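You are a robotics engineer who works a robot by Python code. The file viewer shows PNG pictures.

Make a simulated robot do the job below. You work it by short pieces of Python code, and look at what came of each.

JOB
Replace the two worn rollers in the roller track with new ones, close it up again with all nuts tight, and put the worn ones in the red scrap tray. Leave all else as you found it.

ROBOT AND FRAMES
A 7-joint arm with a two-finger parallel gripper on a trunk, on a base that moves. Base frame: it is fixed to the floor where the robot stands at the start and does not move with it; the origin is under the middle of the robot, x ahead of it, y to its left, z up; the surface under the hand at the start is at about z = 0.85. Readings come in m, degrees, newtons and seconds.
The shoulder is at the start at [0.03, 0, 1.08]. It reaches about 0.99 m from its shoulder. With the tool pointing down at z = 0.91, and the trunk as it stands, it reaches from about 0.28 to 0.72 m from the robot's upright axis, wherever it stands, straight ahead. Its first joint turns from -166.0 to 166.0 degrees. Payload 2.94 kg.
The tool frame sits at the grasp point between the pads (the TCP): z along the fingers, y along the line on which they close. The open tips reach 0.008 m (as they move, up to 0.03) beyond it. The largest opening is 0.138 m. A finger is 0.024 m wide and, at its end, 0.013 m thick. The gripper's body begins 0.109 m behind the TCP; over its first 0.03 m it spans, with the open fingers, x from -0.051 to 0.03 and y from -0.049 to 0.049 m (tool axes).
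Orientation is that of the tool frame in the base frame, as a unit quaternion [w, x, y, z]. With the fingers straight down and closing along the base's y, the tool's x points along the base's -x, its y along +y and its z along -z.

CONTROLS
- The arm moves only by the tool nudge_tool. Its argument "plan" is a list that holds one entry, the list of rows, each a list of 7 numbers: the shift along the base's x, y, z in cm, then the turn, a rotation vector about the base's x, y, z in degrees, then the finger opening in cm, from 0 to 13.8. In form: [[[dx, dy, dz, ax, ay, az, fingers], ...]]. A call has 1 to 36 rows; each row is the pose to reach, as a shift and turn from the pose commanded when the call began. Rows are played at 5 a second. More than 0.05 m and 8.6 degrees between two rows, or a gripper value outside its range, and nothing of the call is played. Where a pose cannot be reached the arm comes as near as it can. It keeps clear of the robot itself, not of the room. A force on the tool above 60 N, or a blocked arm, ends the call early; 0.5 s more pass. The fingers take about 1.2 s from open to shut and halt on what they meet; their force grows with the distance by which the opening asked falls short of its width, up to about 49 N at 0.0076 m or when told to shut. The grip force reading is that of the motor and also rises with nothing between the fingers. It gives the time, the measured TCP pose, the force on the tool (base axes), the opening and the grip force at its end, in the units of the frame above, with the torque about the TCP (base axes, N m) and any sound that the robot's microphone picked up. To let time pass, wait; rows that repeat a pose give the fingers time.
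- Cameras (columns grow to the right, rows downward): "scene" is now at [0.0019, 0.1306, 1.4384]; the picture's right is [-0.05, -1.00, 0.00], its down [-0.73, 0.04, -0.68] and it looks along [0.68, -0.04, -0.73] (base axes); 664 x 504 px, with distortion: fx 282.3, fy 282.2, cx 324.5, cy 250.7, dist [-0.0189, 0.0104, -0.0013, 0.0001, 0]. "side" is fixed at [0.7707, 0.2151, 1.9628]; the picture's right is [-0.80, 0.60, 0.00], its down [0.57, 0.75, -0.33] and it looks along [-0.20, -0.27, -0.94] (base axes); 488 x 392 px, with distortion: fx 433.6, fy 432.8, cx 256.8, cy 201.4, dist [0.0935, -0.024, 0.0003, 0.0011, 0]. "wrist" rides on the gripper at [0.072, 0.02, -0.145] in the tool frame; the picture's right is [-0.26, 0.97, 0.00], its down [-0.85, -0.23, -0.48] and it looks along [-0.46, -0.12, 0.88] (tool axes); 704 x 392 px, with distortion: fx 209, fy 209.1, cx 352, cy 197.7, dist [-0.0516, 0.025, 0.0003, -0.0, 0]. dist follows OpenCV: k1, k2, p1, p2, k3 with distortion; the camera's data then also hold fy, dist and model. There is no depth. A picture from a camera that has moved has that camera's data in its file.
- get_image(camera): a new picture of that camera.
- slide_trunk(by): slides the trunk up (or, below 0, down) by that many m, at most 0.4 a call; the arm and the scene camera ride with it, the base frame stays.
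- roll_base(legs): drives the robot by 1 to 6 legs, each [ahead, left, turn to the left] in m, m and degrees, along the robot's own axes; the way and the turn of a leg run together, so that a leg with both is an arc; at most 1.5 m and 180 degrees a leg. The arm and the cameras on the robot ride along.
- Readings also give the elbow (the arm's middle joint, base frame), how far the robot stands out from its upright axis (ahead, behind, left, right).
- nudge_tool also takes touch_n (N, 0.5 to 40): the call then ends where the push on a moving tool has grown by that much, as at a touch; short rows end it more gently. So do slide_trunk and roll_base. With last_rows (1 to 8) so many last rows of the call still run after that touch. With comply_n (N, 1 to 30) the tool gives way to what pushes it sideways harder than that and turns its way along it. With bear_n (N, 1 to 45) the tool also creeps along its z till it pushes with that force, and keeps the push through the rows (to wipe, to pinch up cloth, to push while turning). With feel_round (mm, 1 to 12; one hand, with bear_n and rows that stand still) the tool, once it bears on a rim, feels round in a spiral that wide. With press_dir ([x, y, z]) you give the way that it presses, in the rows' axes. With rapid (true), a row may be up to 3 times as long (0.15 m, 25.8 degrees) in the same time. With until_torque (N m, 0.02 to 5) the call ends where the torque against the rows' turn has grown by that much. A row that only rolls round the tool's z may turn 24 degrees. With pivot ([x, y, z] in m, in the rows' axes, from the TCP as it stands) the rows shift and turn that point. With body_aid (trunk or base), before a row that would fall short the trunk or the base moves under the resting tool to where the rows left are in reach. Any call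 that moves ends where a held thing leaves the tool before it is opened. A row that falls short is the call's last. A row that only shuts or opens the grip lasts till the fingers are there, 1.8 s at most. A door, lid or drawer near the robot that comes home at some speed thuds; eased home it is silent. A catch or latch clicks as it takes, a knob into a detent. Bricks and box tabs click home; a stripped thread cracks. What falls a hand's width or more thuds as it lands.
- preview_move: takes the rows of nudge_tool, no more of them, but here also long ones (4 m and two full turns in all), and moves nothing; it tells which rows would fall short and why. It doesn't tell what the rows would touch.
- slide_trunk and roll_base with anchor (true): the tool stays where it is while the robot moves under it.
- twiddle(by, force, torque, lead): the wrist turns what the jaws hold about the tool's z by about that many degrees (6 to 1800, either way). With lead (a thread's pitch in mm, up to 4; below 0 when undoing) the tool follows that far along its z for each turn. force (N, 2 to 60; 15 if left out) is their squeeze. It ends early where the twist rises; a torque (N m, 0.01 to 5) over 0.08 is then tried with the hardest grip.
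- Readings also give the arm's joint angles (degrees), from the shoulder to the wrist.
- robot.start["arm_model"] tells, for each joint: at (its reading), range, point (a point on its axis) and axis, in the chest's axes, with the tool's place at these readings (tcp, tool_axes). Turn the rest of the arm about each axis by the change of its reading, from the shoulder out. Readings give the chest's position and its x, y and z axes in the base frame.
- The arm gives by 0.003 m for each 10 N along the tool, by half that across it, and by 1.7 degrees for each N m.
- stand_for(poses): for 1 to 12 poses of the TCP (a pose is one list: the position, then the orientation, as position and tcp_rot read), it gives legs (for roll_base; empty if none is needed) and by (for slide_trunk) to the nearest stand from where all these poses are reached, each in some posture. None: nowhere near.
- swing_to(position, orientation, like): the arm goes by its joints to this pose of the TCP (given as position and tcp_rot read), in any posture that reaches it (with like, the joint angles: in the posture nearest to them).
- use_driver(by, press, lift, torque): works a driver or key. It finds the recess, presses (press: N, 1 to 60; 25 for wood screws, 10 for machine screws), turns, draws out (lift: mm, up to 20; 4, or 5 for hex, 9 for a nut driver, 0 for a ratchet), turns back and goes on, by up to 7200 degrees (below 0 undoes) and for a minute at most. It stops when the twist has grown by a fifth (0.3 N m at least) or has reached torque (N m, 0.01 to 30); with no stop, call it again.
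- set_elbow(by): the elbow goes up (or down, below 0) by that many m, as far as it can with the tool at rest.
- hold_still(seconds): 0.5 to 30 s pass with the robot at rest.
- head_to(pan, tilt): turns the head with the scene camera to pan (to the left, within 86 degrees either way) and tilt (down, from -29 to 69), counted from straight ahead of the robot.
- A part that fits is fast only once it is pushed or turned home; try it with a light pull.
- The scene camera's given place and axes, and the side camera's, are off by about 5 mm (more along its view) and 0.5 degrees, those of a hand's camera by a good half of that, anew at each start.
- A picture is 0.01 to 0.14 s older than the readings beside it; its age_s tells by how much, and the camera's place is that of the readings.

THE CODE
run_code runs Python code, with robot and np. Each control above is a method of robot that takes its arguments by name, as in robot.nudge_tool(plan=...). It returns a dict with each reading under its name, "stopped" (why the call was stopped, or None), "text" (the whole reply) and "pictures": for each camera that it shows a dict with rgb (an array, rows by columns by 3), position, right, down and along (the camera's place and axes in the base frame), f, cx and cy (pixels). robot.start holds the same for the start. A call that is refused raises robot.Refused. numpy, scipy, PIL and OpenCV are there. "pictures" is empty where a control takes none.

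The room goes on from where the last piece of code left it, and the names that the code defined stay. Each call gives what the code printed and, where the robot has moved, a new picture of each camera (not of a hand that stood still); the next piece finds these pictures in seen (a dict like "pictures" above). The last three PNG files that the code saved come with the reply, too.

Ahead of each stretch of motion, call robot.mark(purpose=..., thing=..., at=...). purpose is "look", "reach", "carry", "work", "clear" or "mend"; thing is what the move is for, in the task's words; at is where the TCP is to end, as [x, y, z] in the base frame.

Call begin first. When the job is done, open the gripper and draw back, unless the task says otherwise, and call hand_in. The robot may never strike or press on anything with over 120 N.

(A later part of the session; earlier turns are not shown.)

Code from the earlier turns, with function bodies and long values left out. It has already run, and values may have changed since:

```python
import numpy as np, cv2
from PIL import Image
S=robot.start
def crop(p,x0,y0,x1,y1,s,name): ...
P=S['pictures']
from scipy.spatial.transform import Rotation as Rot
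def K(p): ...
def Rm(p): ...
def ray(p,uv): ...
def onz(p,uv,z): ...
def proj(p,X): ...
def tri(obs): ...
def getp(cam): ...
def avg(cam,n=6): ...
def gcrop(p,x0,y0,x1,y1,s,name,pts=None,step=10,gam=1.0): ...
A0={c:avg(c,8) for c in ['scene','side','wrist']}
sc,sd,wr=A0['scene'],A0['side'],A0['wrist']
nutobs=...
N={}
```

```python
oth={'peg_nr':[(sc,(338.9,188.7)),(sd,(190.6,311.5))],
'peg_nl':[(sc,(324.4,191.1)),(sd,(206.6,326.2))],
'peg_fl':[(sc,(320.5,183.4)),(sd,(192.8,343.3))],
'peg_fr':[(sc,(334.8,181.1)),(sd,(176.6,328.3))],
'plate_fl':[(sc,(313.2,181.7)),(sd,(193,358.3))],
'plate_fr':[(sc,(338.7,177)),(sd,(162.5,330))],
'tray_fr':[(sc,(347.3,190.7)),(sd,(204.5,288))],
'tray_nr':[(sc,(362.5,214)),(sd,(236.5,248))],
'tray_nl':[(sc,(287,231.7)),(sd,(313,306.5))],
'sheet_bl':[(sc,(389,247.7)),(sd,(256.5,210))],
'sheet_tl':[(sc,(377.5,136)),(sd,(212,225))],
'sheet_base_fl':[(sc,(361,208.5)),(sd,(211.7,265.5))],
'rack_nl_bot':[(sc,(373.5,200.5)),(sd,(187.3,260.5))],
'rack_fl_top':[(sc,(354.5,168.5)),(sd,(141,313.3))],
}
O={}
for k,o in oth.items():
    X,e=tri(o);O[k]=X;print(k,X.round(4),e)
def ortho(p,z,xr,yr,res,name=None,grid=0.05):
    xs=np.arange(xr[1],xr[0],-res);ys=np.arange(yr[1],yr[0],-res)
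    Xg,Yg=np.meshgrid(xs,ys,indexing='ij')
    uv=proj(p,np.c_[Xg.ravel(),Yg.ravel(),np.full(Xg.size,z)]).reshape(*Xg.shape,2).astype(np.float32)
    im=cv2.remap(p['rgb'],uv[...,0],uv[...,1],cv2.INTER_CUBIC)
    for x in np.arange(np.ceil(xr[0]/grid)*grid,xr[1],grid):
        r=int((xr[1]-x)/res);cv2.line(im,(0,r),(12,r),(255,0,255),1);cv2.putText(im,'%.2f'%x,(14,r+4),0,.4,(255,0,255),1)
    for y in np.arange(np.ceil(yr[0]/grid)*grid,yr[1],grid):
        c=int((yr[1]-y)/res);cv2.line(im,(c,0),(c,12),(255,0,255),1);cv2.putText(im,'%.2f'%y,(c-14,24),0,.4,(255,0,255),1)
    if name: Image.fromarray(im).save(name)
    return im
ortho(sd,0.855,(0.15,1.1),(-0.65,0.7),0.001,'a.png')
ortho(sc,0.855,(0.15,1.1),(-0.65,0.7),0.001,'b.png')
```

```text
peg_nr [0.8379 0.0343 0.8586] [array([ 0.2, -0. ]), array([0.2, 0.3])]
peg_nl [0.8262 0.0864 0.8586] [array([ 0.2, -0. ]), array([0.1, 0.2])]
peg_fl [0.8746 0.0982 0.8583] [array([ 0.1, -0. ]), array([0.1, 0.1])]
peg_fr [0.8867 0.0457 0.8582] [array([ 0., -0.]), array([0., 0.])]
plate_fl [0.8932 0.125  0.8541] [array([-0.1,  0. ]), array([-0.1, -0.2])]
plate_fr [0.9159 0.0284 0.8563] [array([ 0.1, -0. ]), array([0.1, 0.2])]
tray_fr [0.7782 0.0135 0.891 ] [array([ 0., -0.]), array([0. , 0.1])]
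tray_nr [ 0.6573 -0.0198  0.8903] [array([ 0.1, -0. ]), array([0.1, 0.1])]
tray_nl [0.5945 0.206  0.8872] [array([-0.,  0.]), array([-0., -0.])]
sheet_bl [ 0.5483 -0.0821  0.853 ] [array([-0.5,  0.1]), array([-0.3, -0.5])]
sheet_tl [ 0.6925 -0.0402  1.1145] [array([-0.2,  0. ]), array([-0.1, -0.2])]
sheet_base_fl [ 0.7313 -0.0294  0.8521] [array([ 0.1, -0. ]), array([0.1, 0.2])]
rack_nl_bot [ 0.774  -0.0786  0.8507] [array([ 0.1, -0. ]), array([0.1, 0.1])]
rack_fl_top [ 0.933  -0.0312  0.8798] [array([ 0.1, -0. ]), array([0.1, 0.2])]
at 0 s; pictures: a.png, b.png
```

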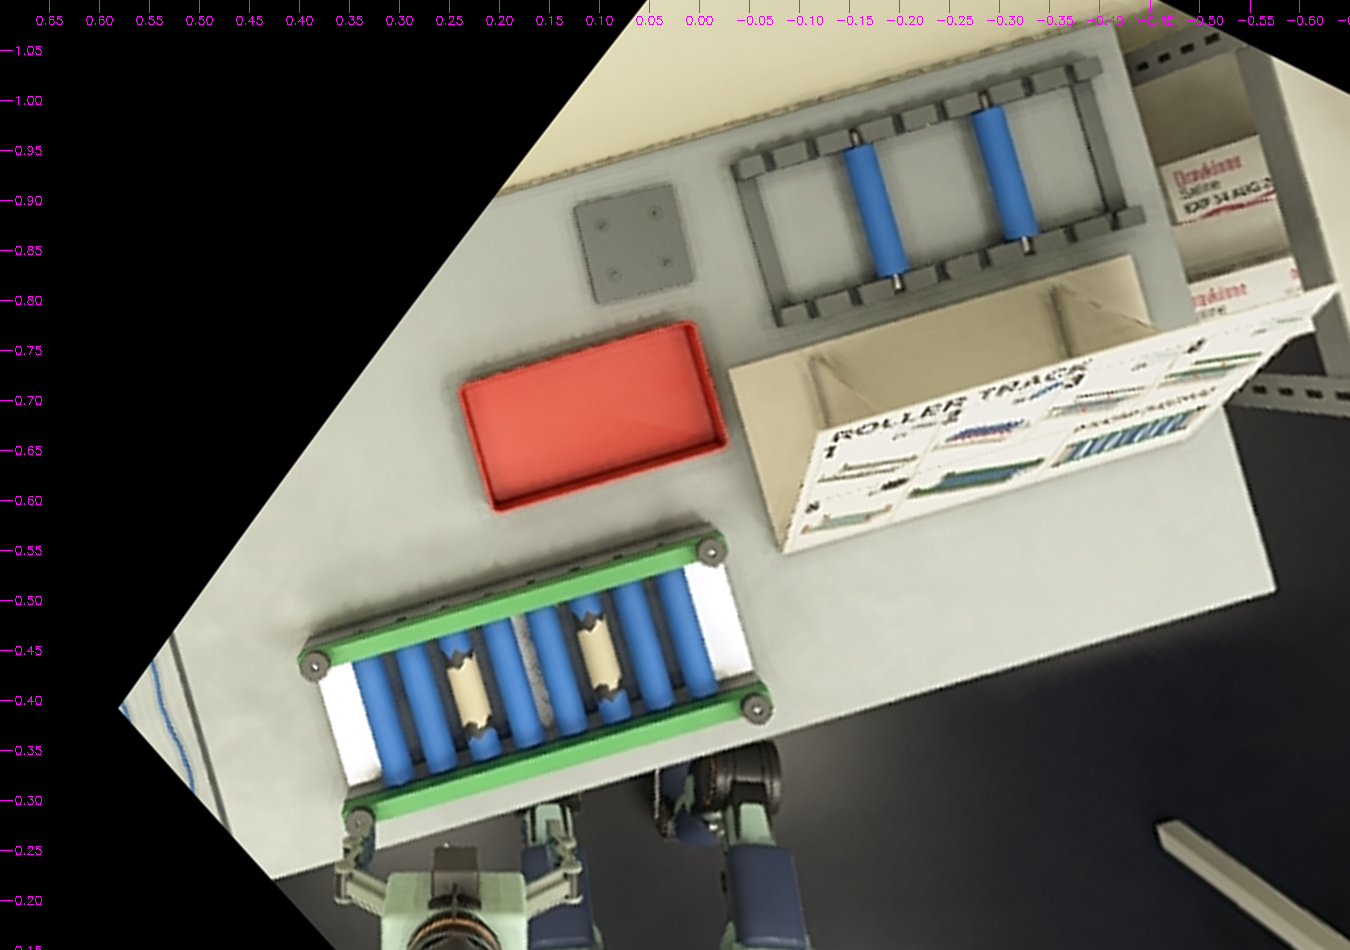

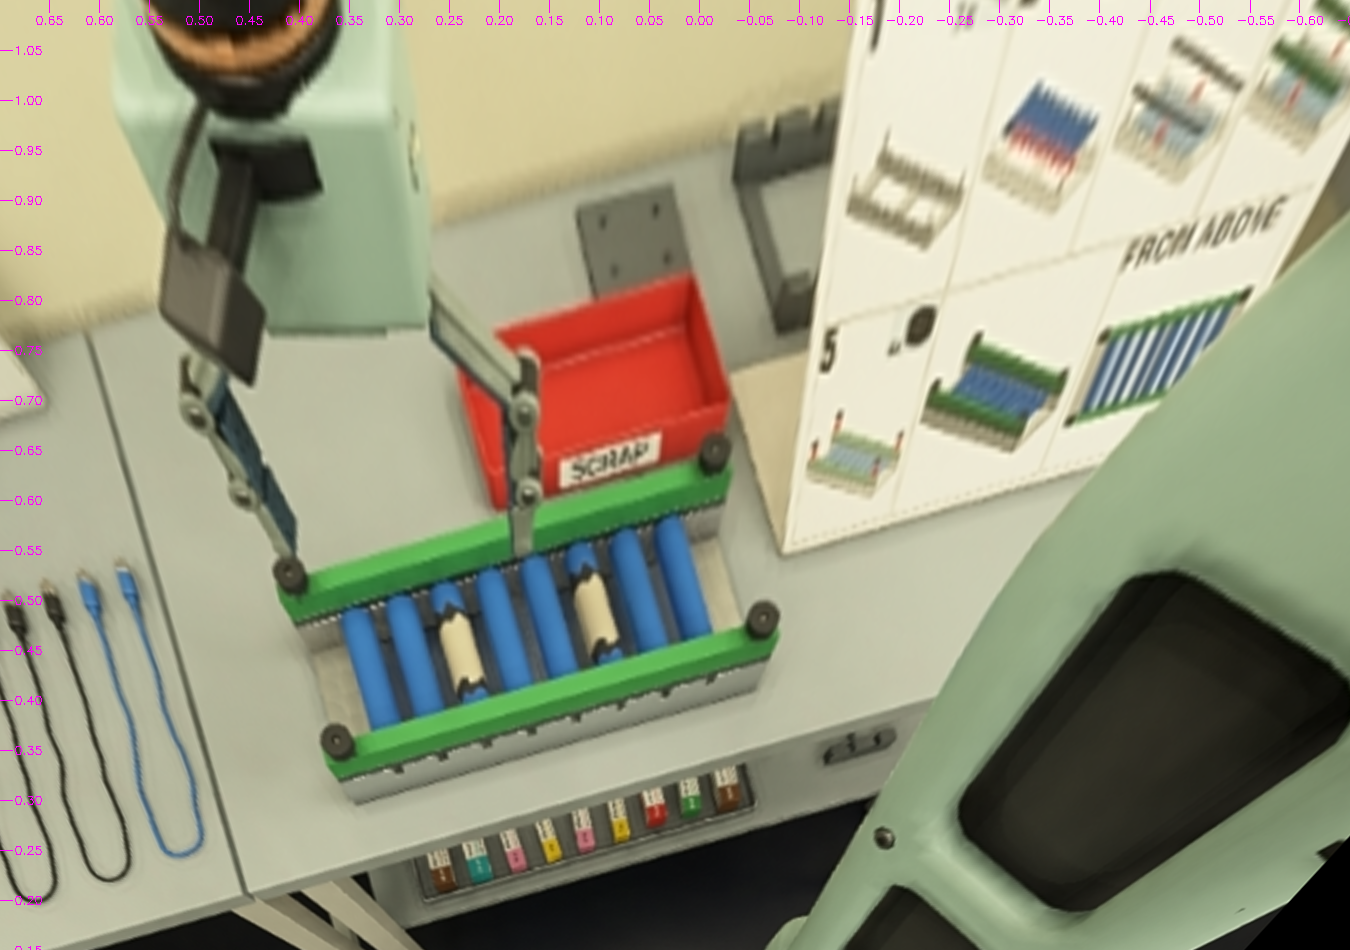

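```python
TH=np.radians(16.0)
ev=np.array([np.cos(TH),np.sin(TH),0]);eu=np.array([-np.sin(TH),np.cos(TH),0]);ez=np.array([0,0,1.])
def vu(X): X=np.array(X); return np.stack([X@ev,X@eu,X[...,2]],-1)
def W(v,u,z): return v*ev+u*eu+z*ez
for k in N: print(k,vu(N[k]).round(4))
for k in O: print(k,vu(O[k]).round(4))
gcrop(sc,130,280,480,504,4,'a.png',step=20,gam=0.6)
gcrop(sd,200,0,488,260,5,'b.png',step=20,gam=0.6)
gcrop(wr,0,0,400,392,3,'c.png',step=20,gam=0.6)
print('leg foot',vu(onz(sc,(252,438),0)), vu(onz(sc,(232,446),0)))
for z in [0.2,0.3,0.4,0.5,0.6,0.7]:
    print(z,vu(onz(sc,(232,396),z)).round(3),vu(onz(sc,(450,322),z)).round(3))
print('edge',vu(onz(sc,(160,385),.852)),vu(onz(sc,(455,289),.852)))
```

```text
NL [0.3911 0.2345 0.9334]
NR [ 0.3911 -0.1506  0.9304]
FL [0.5421 0.2328 0.9335]
FR [ 0.5435 -0.1505  0.9296]
peg_nr [ 0.8149 -0.198   0.8586]
peg_nl [ 0.818  -0.1447  0.8586]
peg_fl [ 0.8677 -0.1467  0.8583]
peg_fr [ 0.8649 -0.2005  0.8582]
plate_fl [ 0.893  -0.126   0.8541]
plate_fr [ 0.8883 -0.2252  0.8563]
tray_fr [ 0.7518 -0.2015  0.891 ]
tray_nr [ 0.6264 -0.2002  0.8903]
tray_nl [0.6283 0.0342 0.8872]
sheet_bl [ 0.5044 -0.23    0.853 ]
sheet_tl [ 0.6546 -0.2295  1.1145]
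sheet_base_fl [ 0.6949 -0.2299  0.8521]
rack_nl_bot [ 0.7224 -0.2889  0.8507]
rack_fl_top [ 0.8883 -0.2872  0.8798]
leg foot [0.35925307 0.34583272 0.        ] [0.35779747 0.43117918 0.        ]
0.2 [0.487 0.368 0.2  ] [ 0.48  -0.674  0.2  ]
0.3 [0.45  0.349 0.3  ] [ 0.444 -0.61   0.3  ]
0.4 [0.414 0.329 0.4  ] [ 0.408 -0.545  0.4  ]
0.5 [0.378 0.309 0.5  ] [ 0.373 -0.481  0.5  ]
0.6 [0.342 0.29  0.6  ] [ 0.337 -0.416  0.6  ]
0.7 [0.305 0.27  0.7  ] [ 0.301 -0.352  0.7  ]
edge [0.31673469 0.37300217 0.852     ] [ 0.32116459 -0.32202203  0.852     ]
at 0 s; pictures: a.png, b.png, c.png
```

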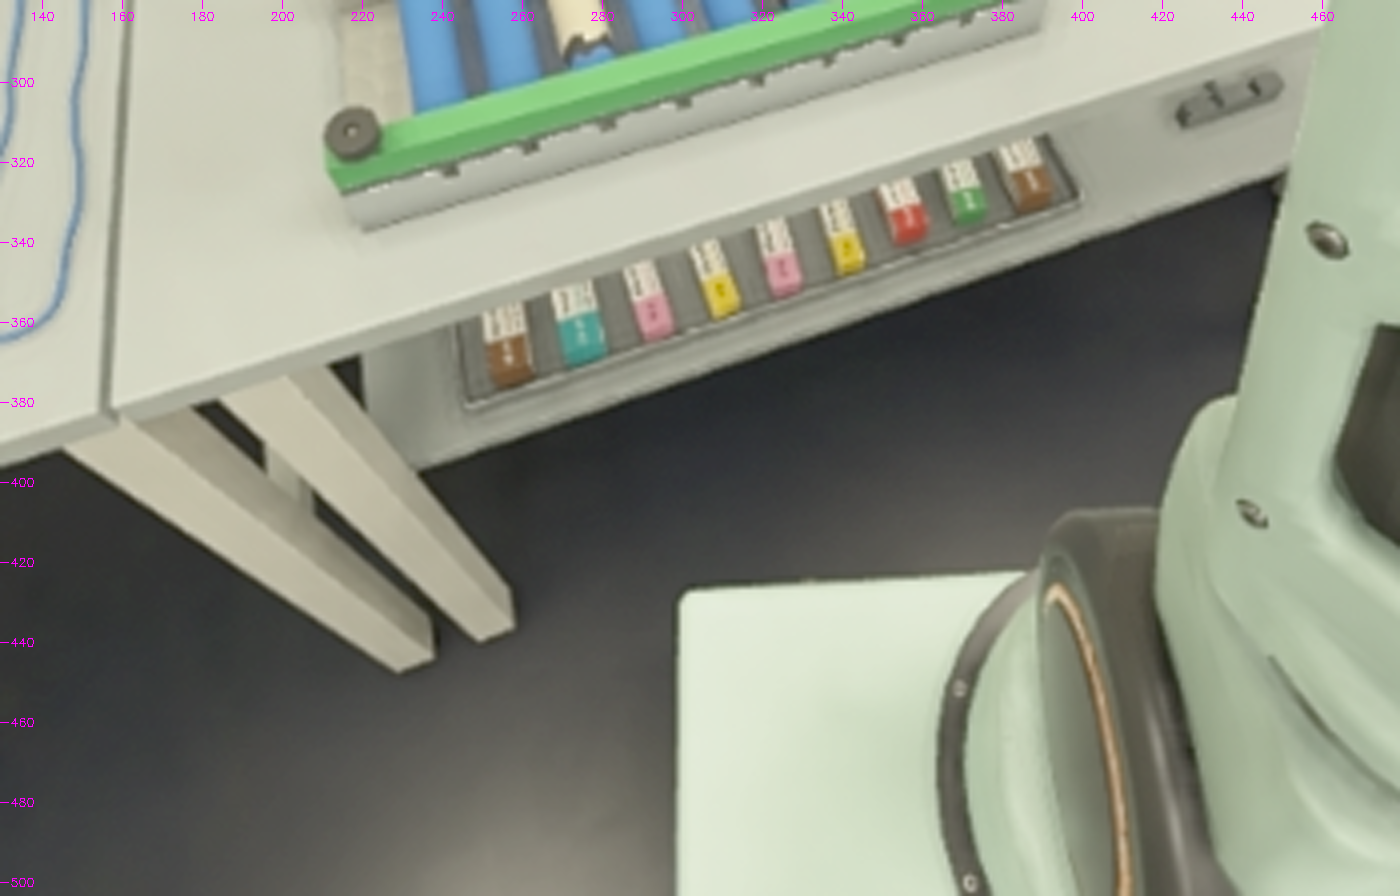

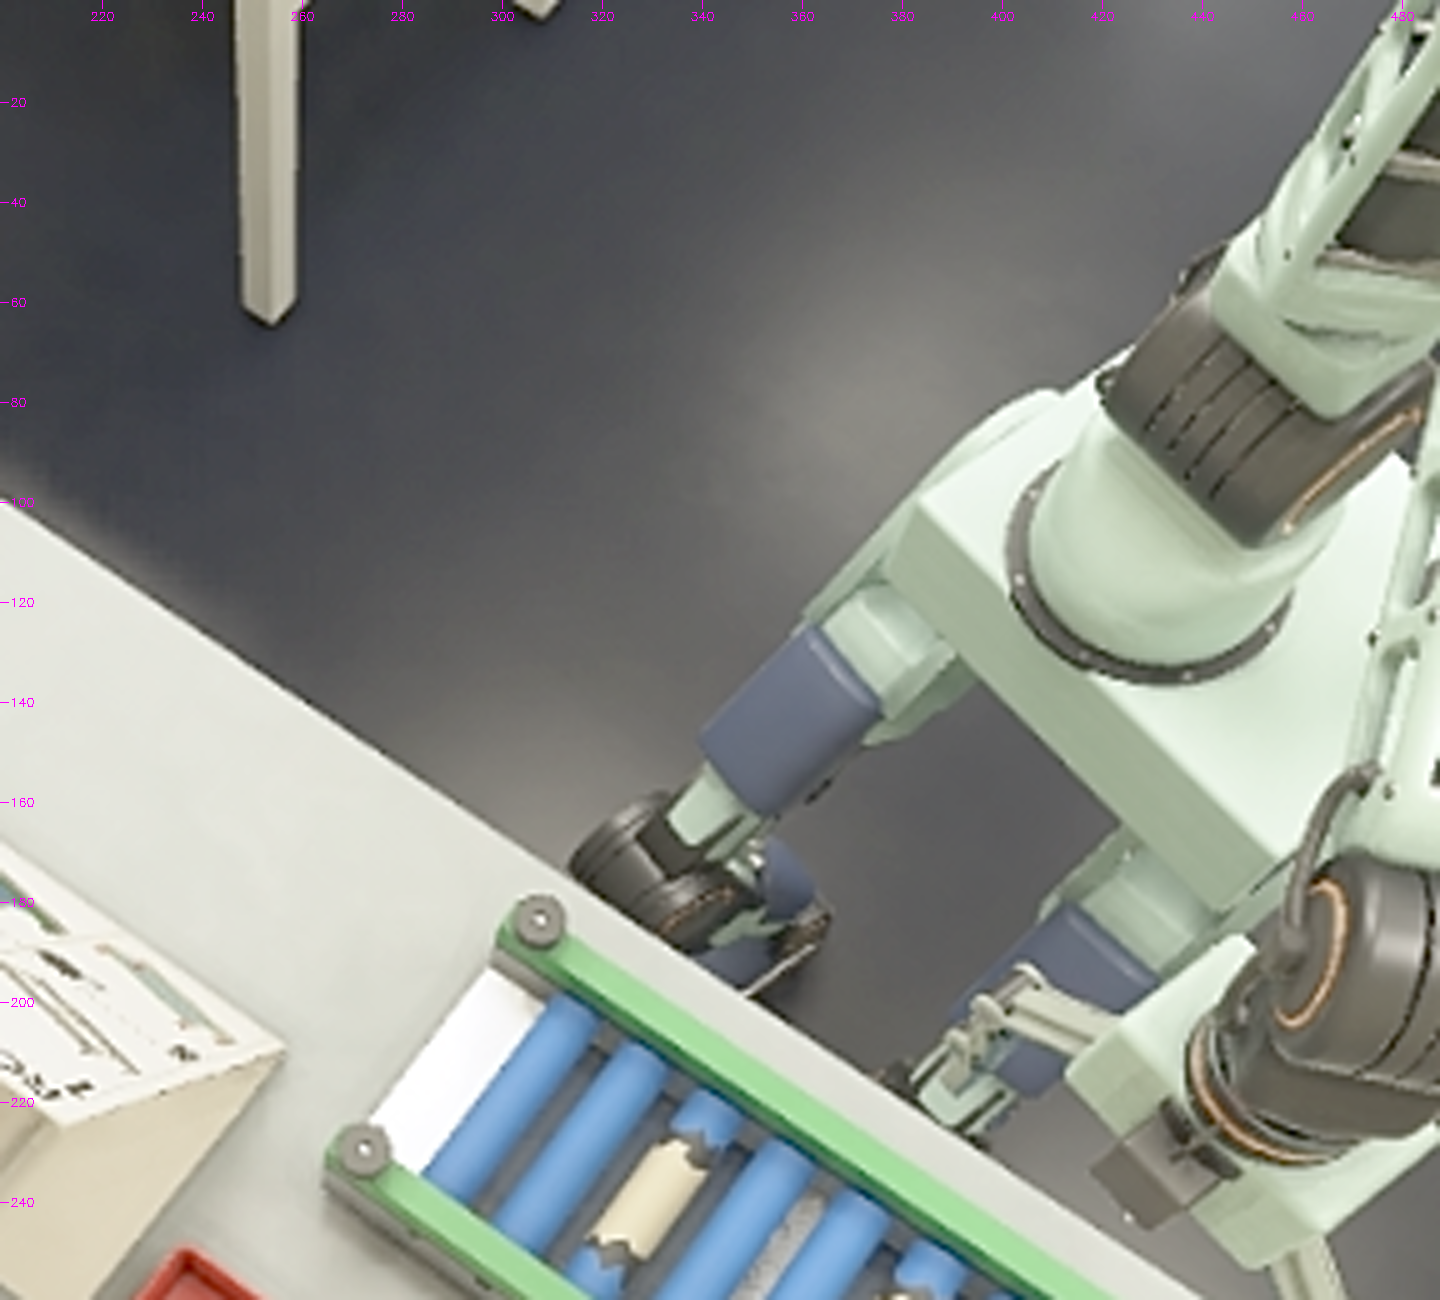

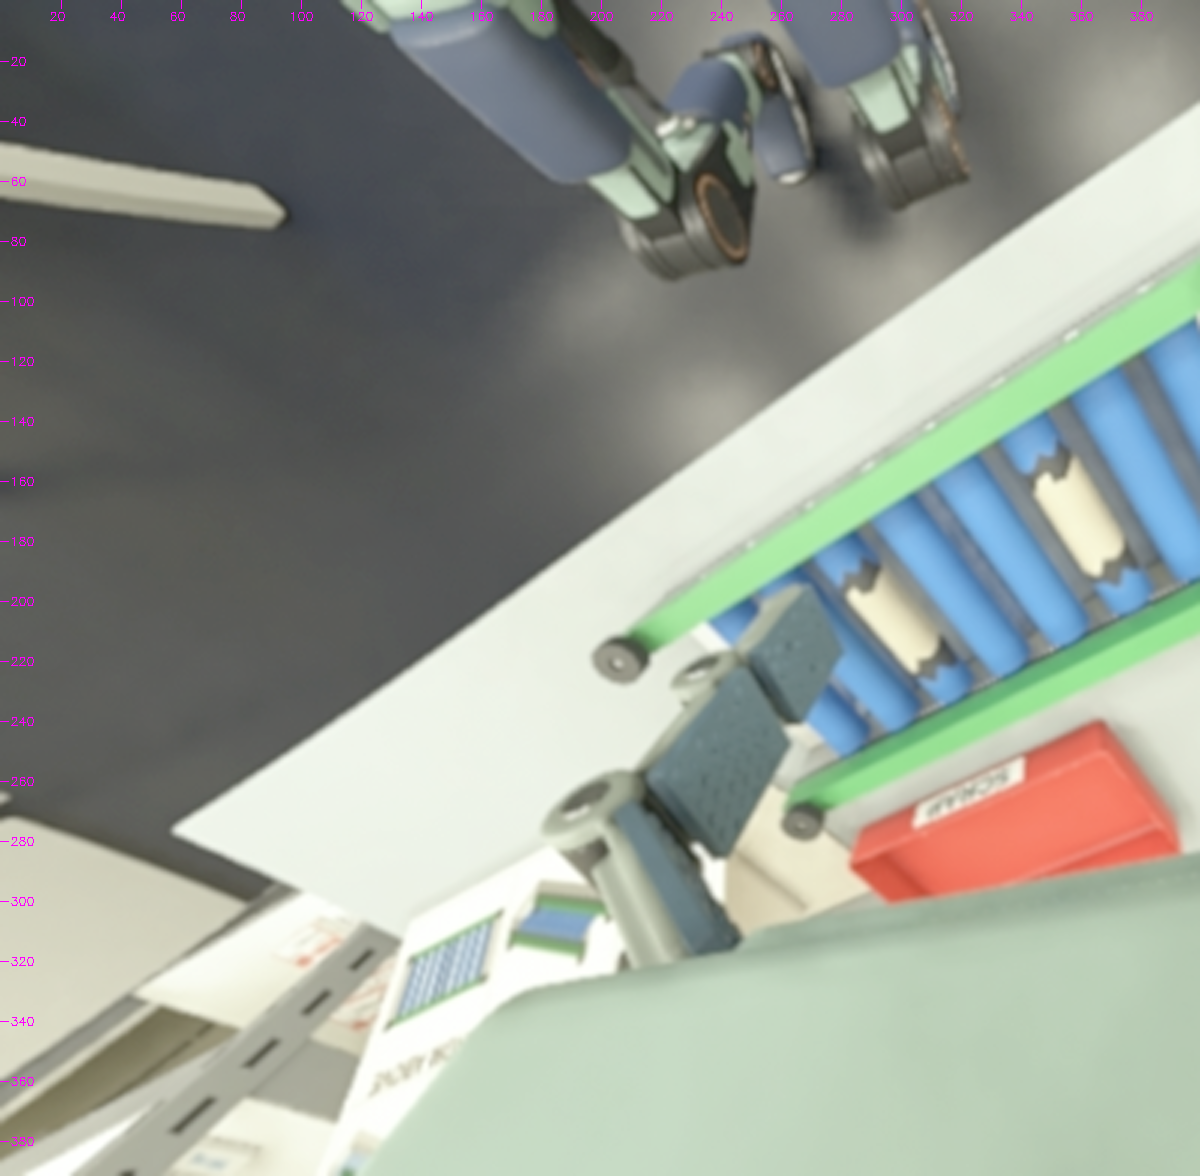

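```python
for k,o in {'kneeR_hub':[(sd,(341,183)),(wr,(240,72))],'plat_FL':[(sd,(447,182)),(sc,(300,427))],'thighR':[(sd,(352,162)),(wr,(204,58))],'furn_leg':[(sd,(254,64)),(wr,(95,71))]}.items():
    X,e=tri(o);print(k,X.round(3),vu(X).round(3),e)
def quat(R): q=R.as_quat(); return [q[3],q[0],q[1],q[2]]
def rot(q): return Rot.from_quat([q[1],q[2],q[3],q[0]])
RD=Rot.from_matrix(np.array([[-1,0,0],[0,1,0],[0,0,-1.]]))
def Rz(d): return Rot.from_euler('z',d,degrees=True)
def Rdown(yaw): return Rz(yaw)*RD
r1=onz(sd,[(110.5,204.3),(67.5,251)],0.878);r2=onz(sd,[(149.2,233),(106.5,282)],0.878)
print(vu(r1),vu(r2))
for nm,c in [('r1',r1.mean(0)),('r2',r2.mean(0))]:
    for tilt in [0,10,20]:
        R=Rot.from_rotvec(-eu*np.radians(tilt))*Rdown(16)
        try:
            r=robot.stand_for(poses=[list(c+[0,0,0.015])+quat(R)]);print(nm,tilt,R.apply([0,0,1]).round(2),r['text'])
        except Exception as e: print(e)
```

```text
kneeR_hub [ 0.15  -0.082  0.444] [ 0.122 -0.12   0.444] [array([-0.1,  0.7]), array([-0.9, -0.4])]
plat_FL [0.109 0.167 0.887] [0.151 0.131 0.887] [array([-0.2, -0.1]), array([-0.3,  0.1])]
thighR [ 0.124 -0.093  0.583] [ 0.093 -0.124  0.583] [array([-0.,  0.]), array([-0., -0.])]
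furn_leg [-0.118 -0.988 -0.02 ] [-0.386 -0.917 -0.02 ] [array([-0.1,  0.1]), array([-0.2, -0.1])]
[[ 0.72928417 -0.53954055  0.878     ]
 [ 0.88365475 -0.53796526  0.878     ]] [[ 0.72761516 -0.406882    0.878     ]
 [ 0.88286643 -0.4064131   0.878     ]]
r1 0 [ 0.  0. -1.] legs: None
by: None
r1 10 [ 0.17  0.05 -0.98] legs: None
by: None
r1 20 [ 0.33  0.09 -0.94] legs: [[0.15, -0.225, 0.0]]
by: 0.0
r2 0 [ 0.  0. -1.] legs: None
by: None
r2 10 [ 0.17  0.05 -0.98] legs: [[0.15, -0.225, 0.0]]
by: 0.0
r2 20 [ 0.33  0.09 -0.94] legs: [[0.15, -0.225, 0.0]]
by: 0.0
at 0 s; pictures: scene, wrist, side
```

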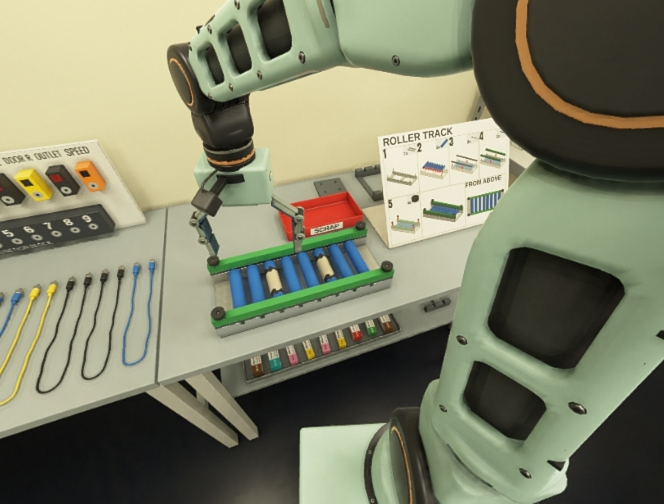

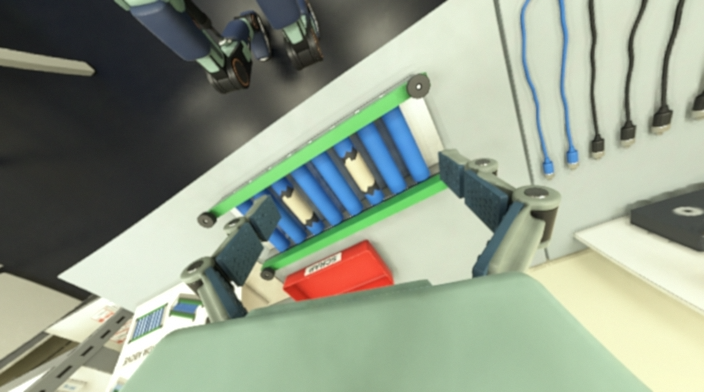

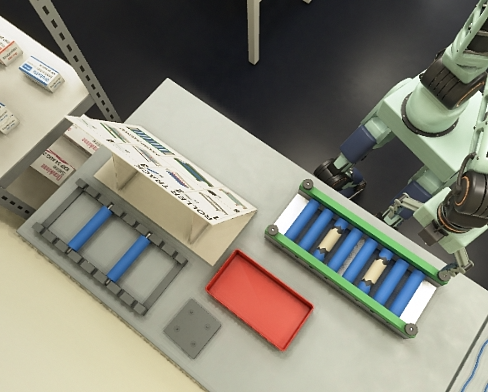

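```python
from scipy.spatial.transform import Slerp
ST={'r':robot.start,'open':13.8}
LOG=[]
def upd(r):
    ST['r']=r; LOG.append(r); return r
def cur(): 
    r=ST['r']; return np.array(r['position'],float),rot(r['tcp_rot'])
def yawof(R):
    x=R.apply([-1,0,0]); return np.degrees(np.arctan2(x[1],x[0]))
def show(r=None,tag=''):
    r=r or ST['r']; R=rot(r['tcp_rot']); z=R.apply([0,0,1])
    print(tag,'t=%.1f'%r['t'],'vu',vu(np.array(r['position'])).round(4),'yaw %.2f'%yawof(R),'lean(v,u) deg',np.degrees(vu(z)[:2]).round(2),'F',vu(np.array(r['ft_force'])).round(1),'M',vu(np.array(r['moment'])).round(2),'w',r['width'],'gf',r['gripper_force'],'stop:',r['stopped'])
def rows_for(wps,step=0.04,astep=7.0,blend=0.04,start=None,o0=None,acc=0.33,vend=None):
    p0,R0=start or cur()
    o0=ST['open'] if o0 is None else o0
    Ps=[p0];Rs=[R0];Os=[o0]
    for w in wps:
        Ps.append(np.array(w[0],float));Rs.append(w[1] if len(w)>1 and w[1] is not None else Rs[-1]);Os.append(w[2] if len(w)>2 and w[2] is not None else Os[-1])
    n=len(Ps);M=200
    dense=[];par=[]
    for i in range(n-1):
        for t in np.linspace(0,1,M,endpoint=False): dense.append(Ps[i]+(Ps[i+1]-Ps[i])*t);par.append(i+t)
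    dense.append(Ps[-1]);par.append(n-1);dense=np.array(dense);par=np.array(par)
    for i in range(1,n-1):
        la=np.linalg.norm(Ps[i]-Ps[i-1]);lb=np.linalg.norm(Ps[i+1]-Ps[i])
        if la<1e-4 or lb<1e-4: continue
        b=blend[i-1] if np.ndim(blend) else blend
        ka=int(min(b/la,0.5)*M);kb=int(min(b/lb,0.5)*M)
        if ka<1 or kb<1: continue
        a=Ps[i]+(Ps[i-1]-Ps[i])*ka/M;c=Ps[i]+(Ps[i+1]-Ps[i])*kb/M
        t=np.r_[np.linspace(0,.5,ka,endpoint=False),np.linspace(.5,1,kb+1)][:,None]
        dense[i*M-ka:i*M+kb+1]=(1-t)**2*a+2*t*(1-t)*Ps[i]+t*t*c
    sl=Slerp(np.arange(n),Rot.concatenate(Rs));RR=sl(par);OO=np.interp(par,np.arange(n),Os)
    ds=np.maximum(np.linalg.norm(np.diff(dense,axis=0),axis=1)/step,np.degrees((RR[1:]*RR[:-1].inv()).magnitude())/astep)+1e-9
    s=np.r_[0,np.cumsum(ds)];L=s[-1]
    # trapezoid in rows
    ta=1/acc
    if L<ta: T=2*np.sqrt(L/acc)
    else: T=L+ta
    nr=max(2,int(np.ceil(T)));tt=np.arange(1,nr+1)/nr*T;tb=min(ta,T/2);vm=acc*tb
    ss=np.where(tt<tb,.5*acc*tt**2,np.where(tt>T-tb,L-.5*acc*(T-tt)**2,.5*acc*tb**2+vm*(tt-tb)))
    ss[-1]=L
    pp=np.interp(ss,s,par);rows=[]
    for q in pp:
        p=np.array([np.interp(q,par,dense[:,k]) for k in range(3)])
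        rv=np.degrees((sl(min(q,n-1))*R0.inv()).as_rotvec())
        rows.append([*((p-p0)*100),*rv,float(np.interp(q,par,OO))])
    return [[round(float(x),4) for x in r] for r in rows]
def play(rows,**kw):
    assert len(rows)<=36,len(rows)
    r=robot.nudge_tool(plan=[rows],**kw);ST['open']=rows[-1][6];upd(r);show(r);return r
def go(wps,step=0.04,astep=7.0,blend=0.04,acc=0.33,extra=0,**kw):
    rows=rows_for(wps,step,astep,blend,acc=acc);rows+= [rows[-1]]*extra
    return play(rows,**kw)
def mark(purpose,thing,at): robot.mark(purpose=purpose,thing=thing,at=[float(x) for x in at])
def snap(cam='wrist',n=4):
    p=avg(cam,n);p['tcp']=cur();p['w']=ST['r']['width'];return p
A0['wrist']['tcp']=cur();A0['wrist']['w']=0.138
R16=Rdown(16)
tgt=W(0.391,0.234,0.997)
mark('reach','near left nut',W(0.391,0.234,0.95))
r=go([(tgt,R16,4.4)])
print(r['text'])
w1=snap()
gcrop(w1,0,0,704,392,2,'a.png',step=50)
gcrop(w1,290,100,450,260,8,'b.png')
```

```text
t=1.8 vu [0.391  0.2361 0.9964] yaw 15.98 lean(v,u) deg [-0.15 -0.21] F [ 0.5  0.1 -0.2] M [-0.01 -0.03 -0.01] w 0.0435 gf 0.1 stop: None
t: 1.8
position: [0.3108, 0.3347, 0.9964]
tcp_rot: [-0.001, -0.139, 0.99, -0.002]
ft_force: [0.5, 0.2, -0.2]
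moment: [0.0, -0.03, -0.01]
width: 0.0435
gripper_force: 0.1
joint angles: [-13.3, 18.1, 43.6, 107.4, -14.4, 60.3, 46.8]
elbow: [0.1563, 0.0515, 1.4156]
joints allow a turn about the tool's z of: [130.0, -260.0]
trunk travel left (down, up): [-0.3, 0.154]
robot x, y, heading: [-0.0028, -0.0008, -0.2]
stands out: [0.364, 0.283, 0.388, 0.283]
chest position: [-0.0009, 0.0007, 1.0798]
chest axes: [[1.0, 0.0, -0.0001], [0.0, 1.0, -0.0002], [0.0001, 0.0002, 1.0]]
head pan, tilt: [-3.1, 47.0]
at 2 s; pictures: scene, wrist, side, a.png, b.png
```

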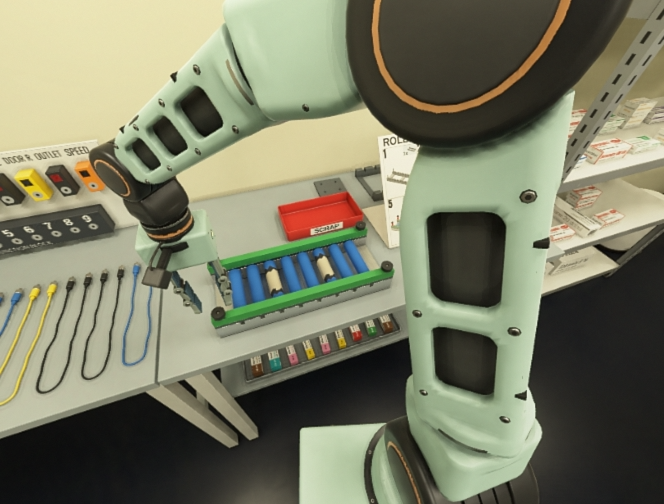

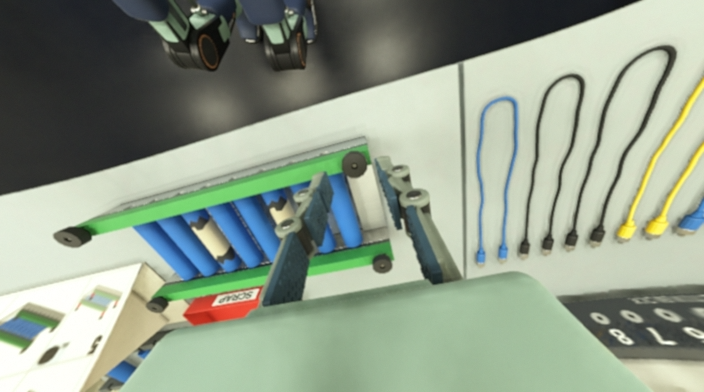

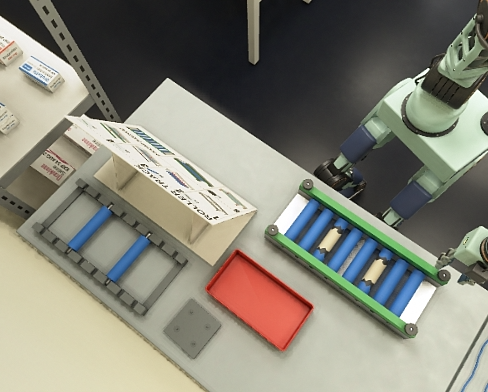

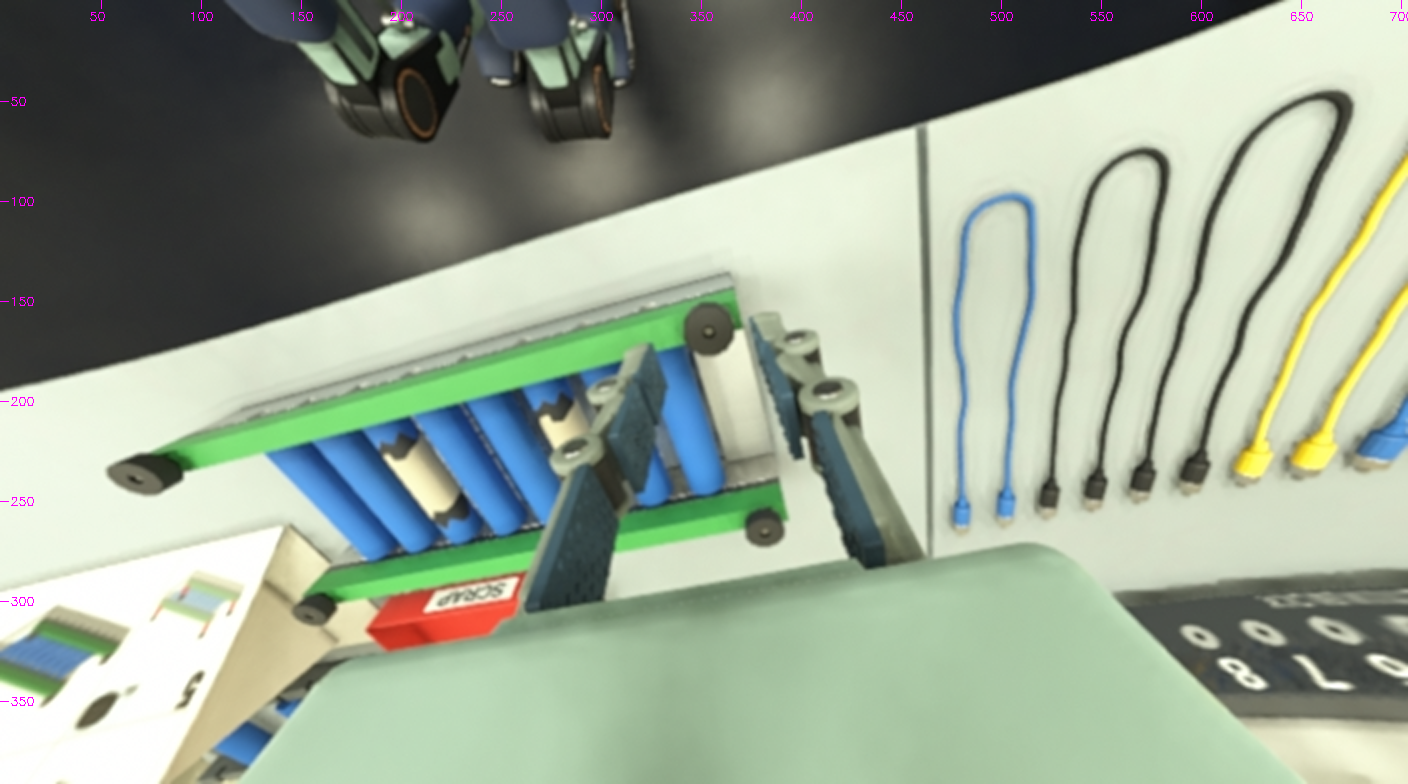

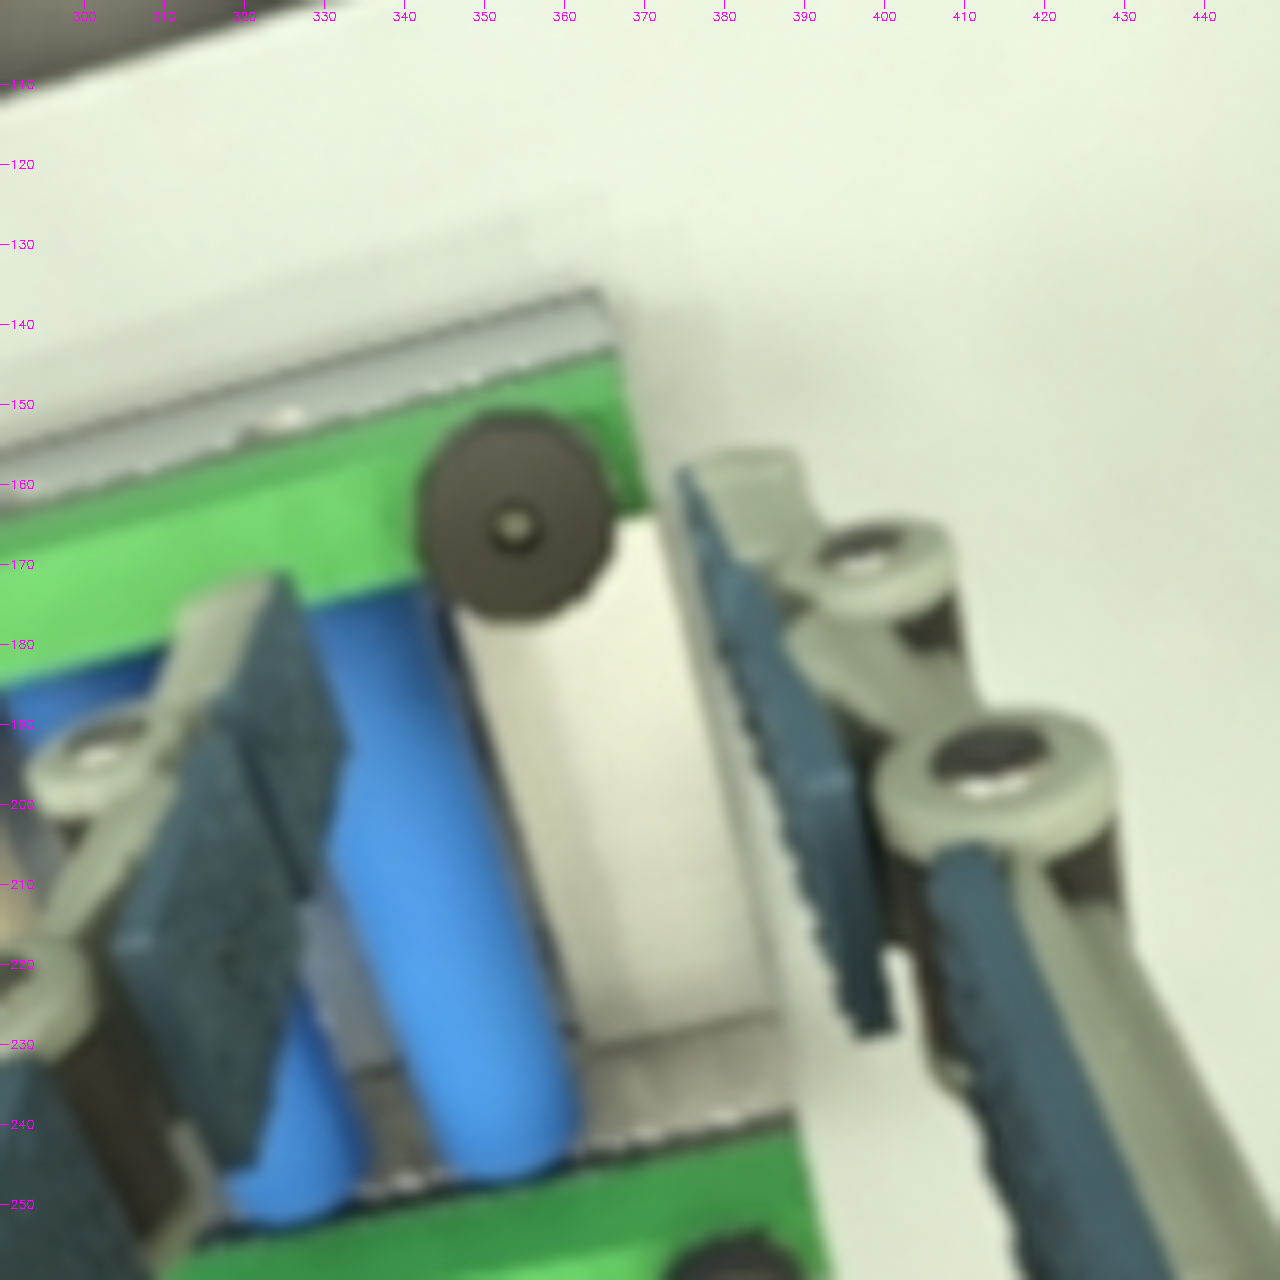

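```python
r=robot.get_image(camera='wrist');print(r['text']);print({k:v for k,v in w1.items() if k!='rgb'})
def tiles(items,name,half=14,s=14,cols=4,gam=0.7):
    ims=[]
    for it in items:
        p,(u,v)=it[0],it[1];x0=int(round(u))-half;y0=int(round(v))-half
        im=np.pad(p['rgb'],((50,50),(50,50),(0,0)))[y0+50:y0+50+2*half+1,x0+50:x0+50+2*half+1]
        im=(255*(im/255.)**gam).astype(np.uint8)
        c=cv2.resize(np.ascontiguousarray(im),None,fx=s,fy=s,interpolation=cv2.INTER_CUBIC)
        for x in range(x0,x0+2*half+1):
            if x%5==0: X=int((x-x0+.5)*s);cv2.line(c,(X,0),(X,7),(255,0,255),1);cv2.putText(c,str(x),(X-12,18),0,.38,(255,0,255),1)
        for y in range(y0,y0+2*half+1):
            if y%5==0: Y=int((y-y0+.5)*s);cv2.line(c,(0,Y),(7,Y),(255,0,255),1);cv2.putText(c,str(y),(8,Y+4),0,.38,(255,0,255),1)
        for (a,b) in ([(u,v)] if len(it)<3 else it[2]):
            cv2.circle(c,(int((a-x0+.5)*s),int((b-y0+.5)*s)),2,(255,0,0),-1)
        ims.append(np.pad(c,((0,2),(0,2),(0,0))))
    while len(ims)%cols: ims.append(ims[0]*0)
    Image.fromarray(np.vstack([np.hstack(ims[i:i+cols]) for i in range(0,len(ims),cols)])).save(name)
nutobs['NL'].append((w1,(353.4,164.6)));nutobs['FL'].append((w1,(382,264.6)));nutobs['FR'].append((w1,(155,305.5)));nutobs['NR'].append((w1,(67.5,238)))
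tiles([o for k in nutobs for o in nutobs[k]],'a.png',half=12,s=14)
```

```text
taken
{'position': array([0.2367, 0.3342, 1.1408]), 'right': array([-0.0124,  0.9999, -0.0036]), 'down': array([0.88  , 0.0127, 0.4748]), 'along': array([ 0.4748,  0.0028, -0.8801]), 'f': 209.0, 'cx': 352.0, 'cy': 197.7, 'fy': 209.1, 'dist': array([-0.0516,  0.025 ,  0.0003, -0.    ,  0.    ]), 'model': 'radial', 'age_s': 0.083, 'tcp': (array([0.3108, 0.3347, 0.9964]), Rotation.from_matrix(array([[-0.96133381, -0.27538207, -0.00142482],
                            [-0.27537406,  0.9613278 , -0.00424043],
                            [ 0.00253746, -0.00368411, -0.99998999]]))), 'w': 0.0435}
at 2 s; pictures: a.png
```

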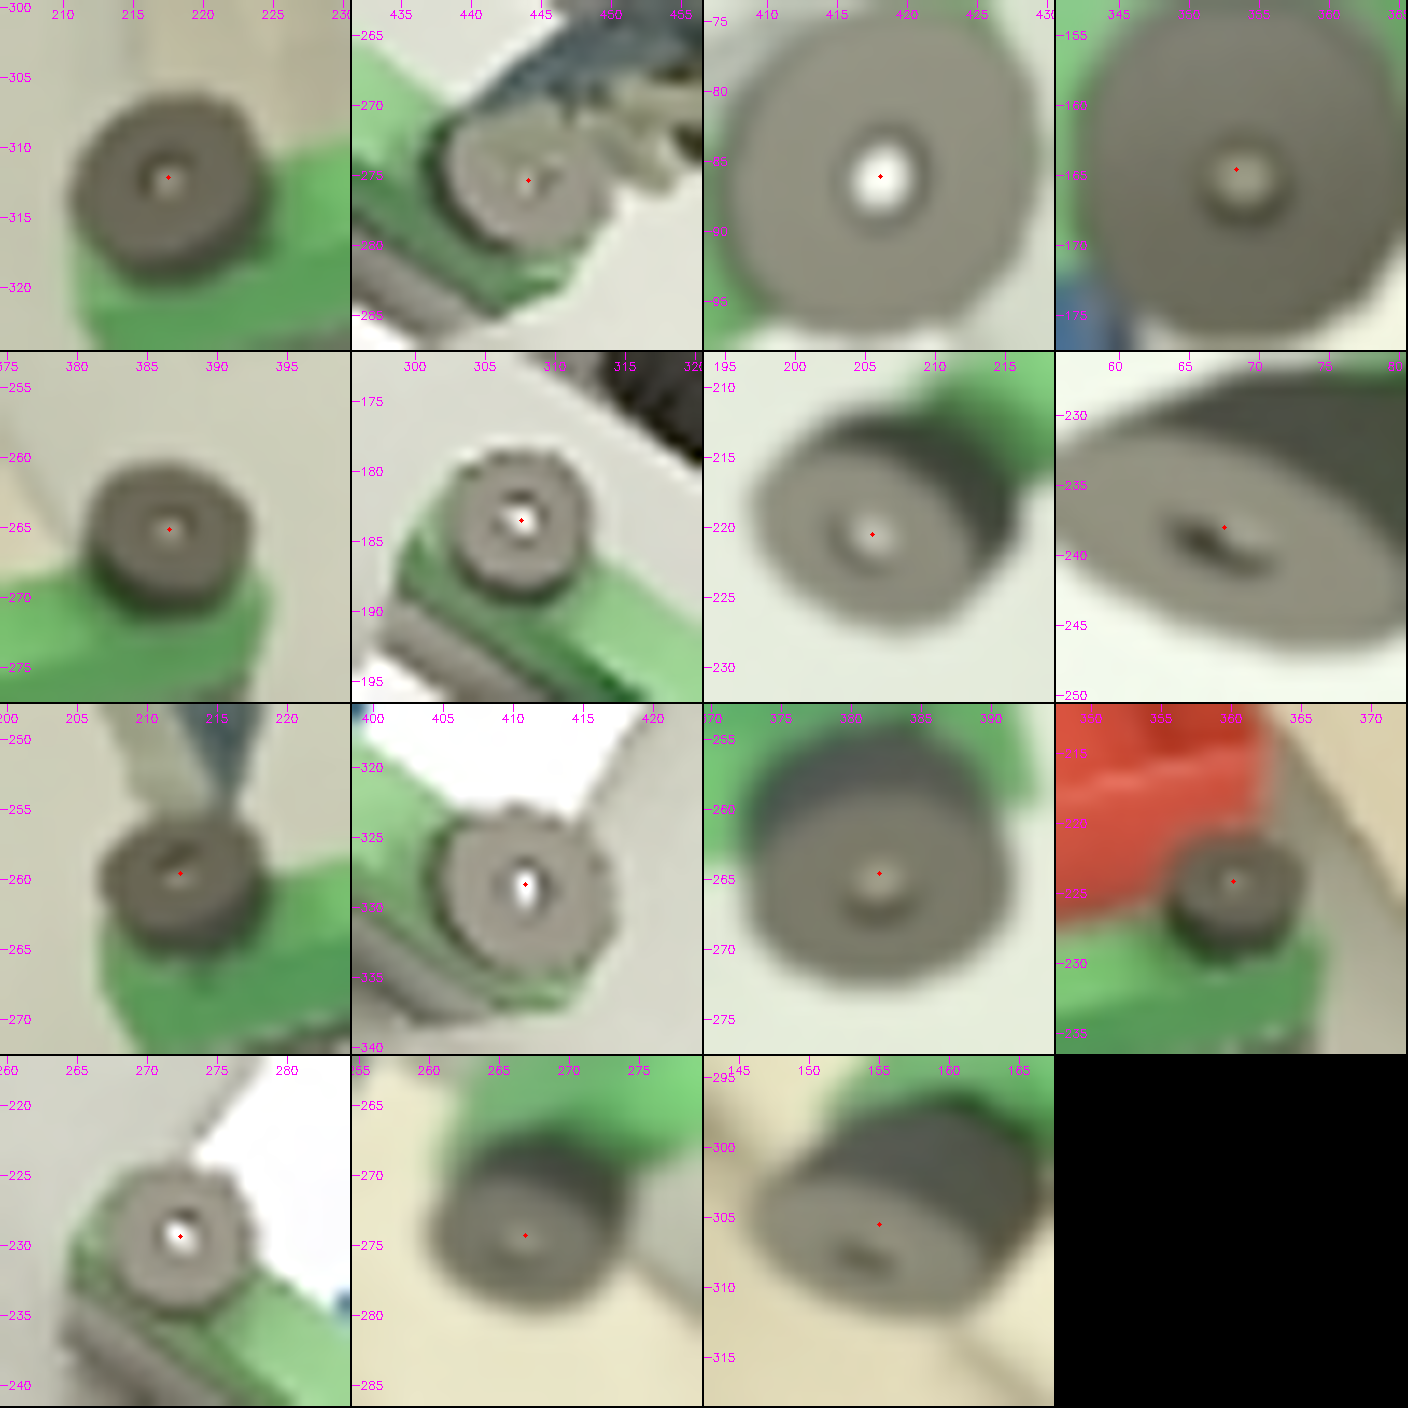

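```python
sd1=avg('side',6);sc1=avg('scene',6)
tiles([(w1,(325.5,170.8)),(w1,(333,193)),(w1,(374,157.7)),(w1,(320,246)),(wr,(266.5,194.5)),(wr,(280,216)),(wr,(437.5,151)),(wr,(439.5,178)),(w1,(304,217)),(w1,(391,197)),(w1,(397,229.5)),(sd1,(444.6,275.3))],'a.png',half=12,s=14)
gcrop(w1,40,200,320,340,5,'b.png',gam=0.8)
gcrop(w1,280,120,420,290,8,'c.png',gam=0.8)
```

```text
at 2 s; pictures: a.png, b.png, c.png
```

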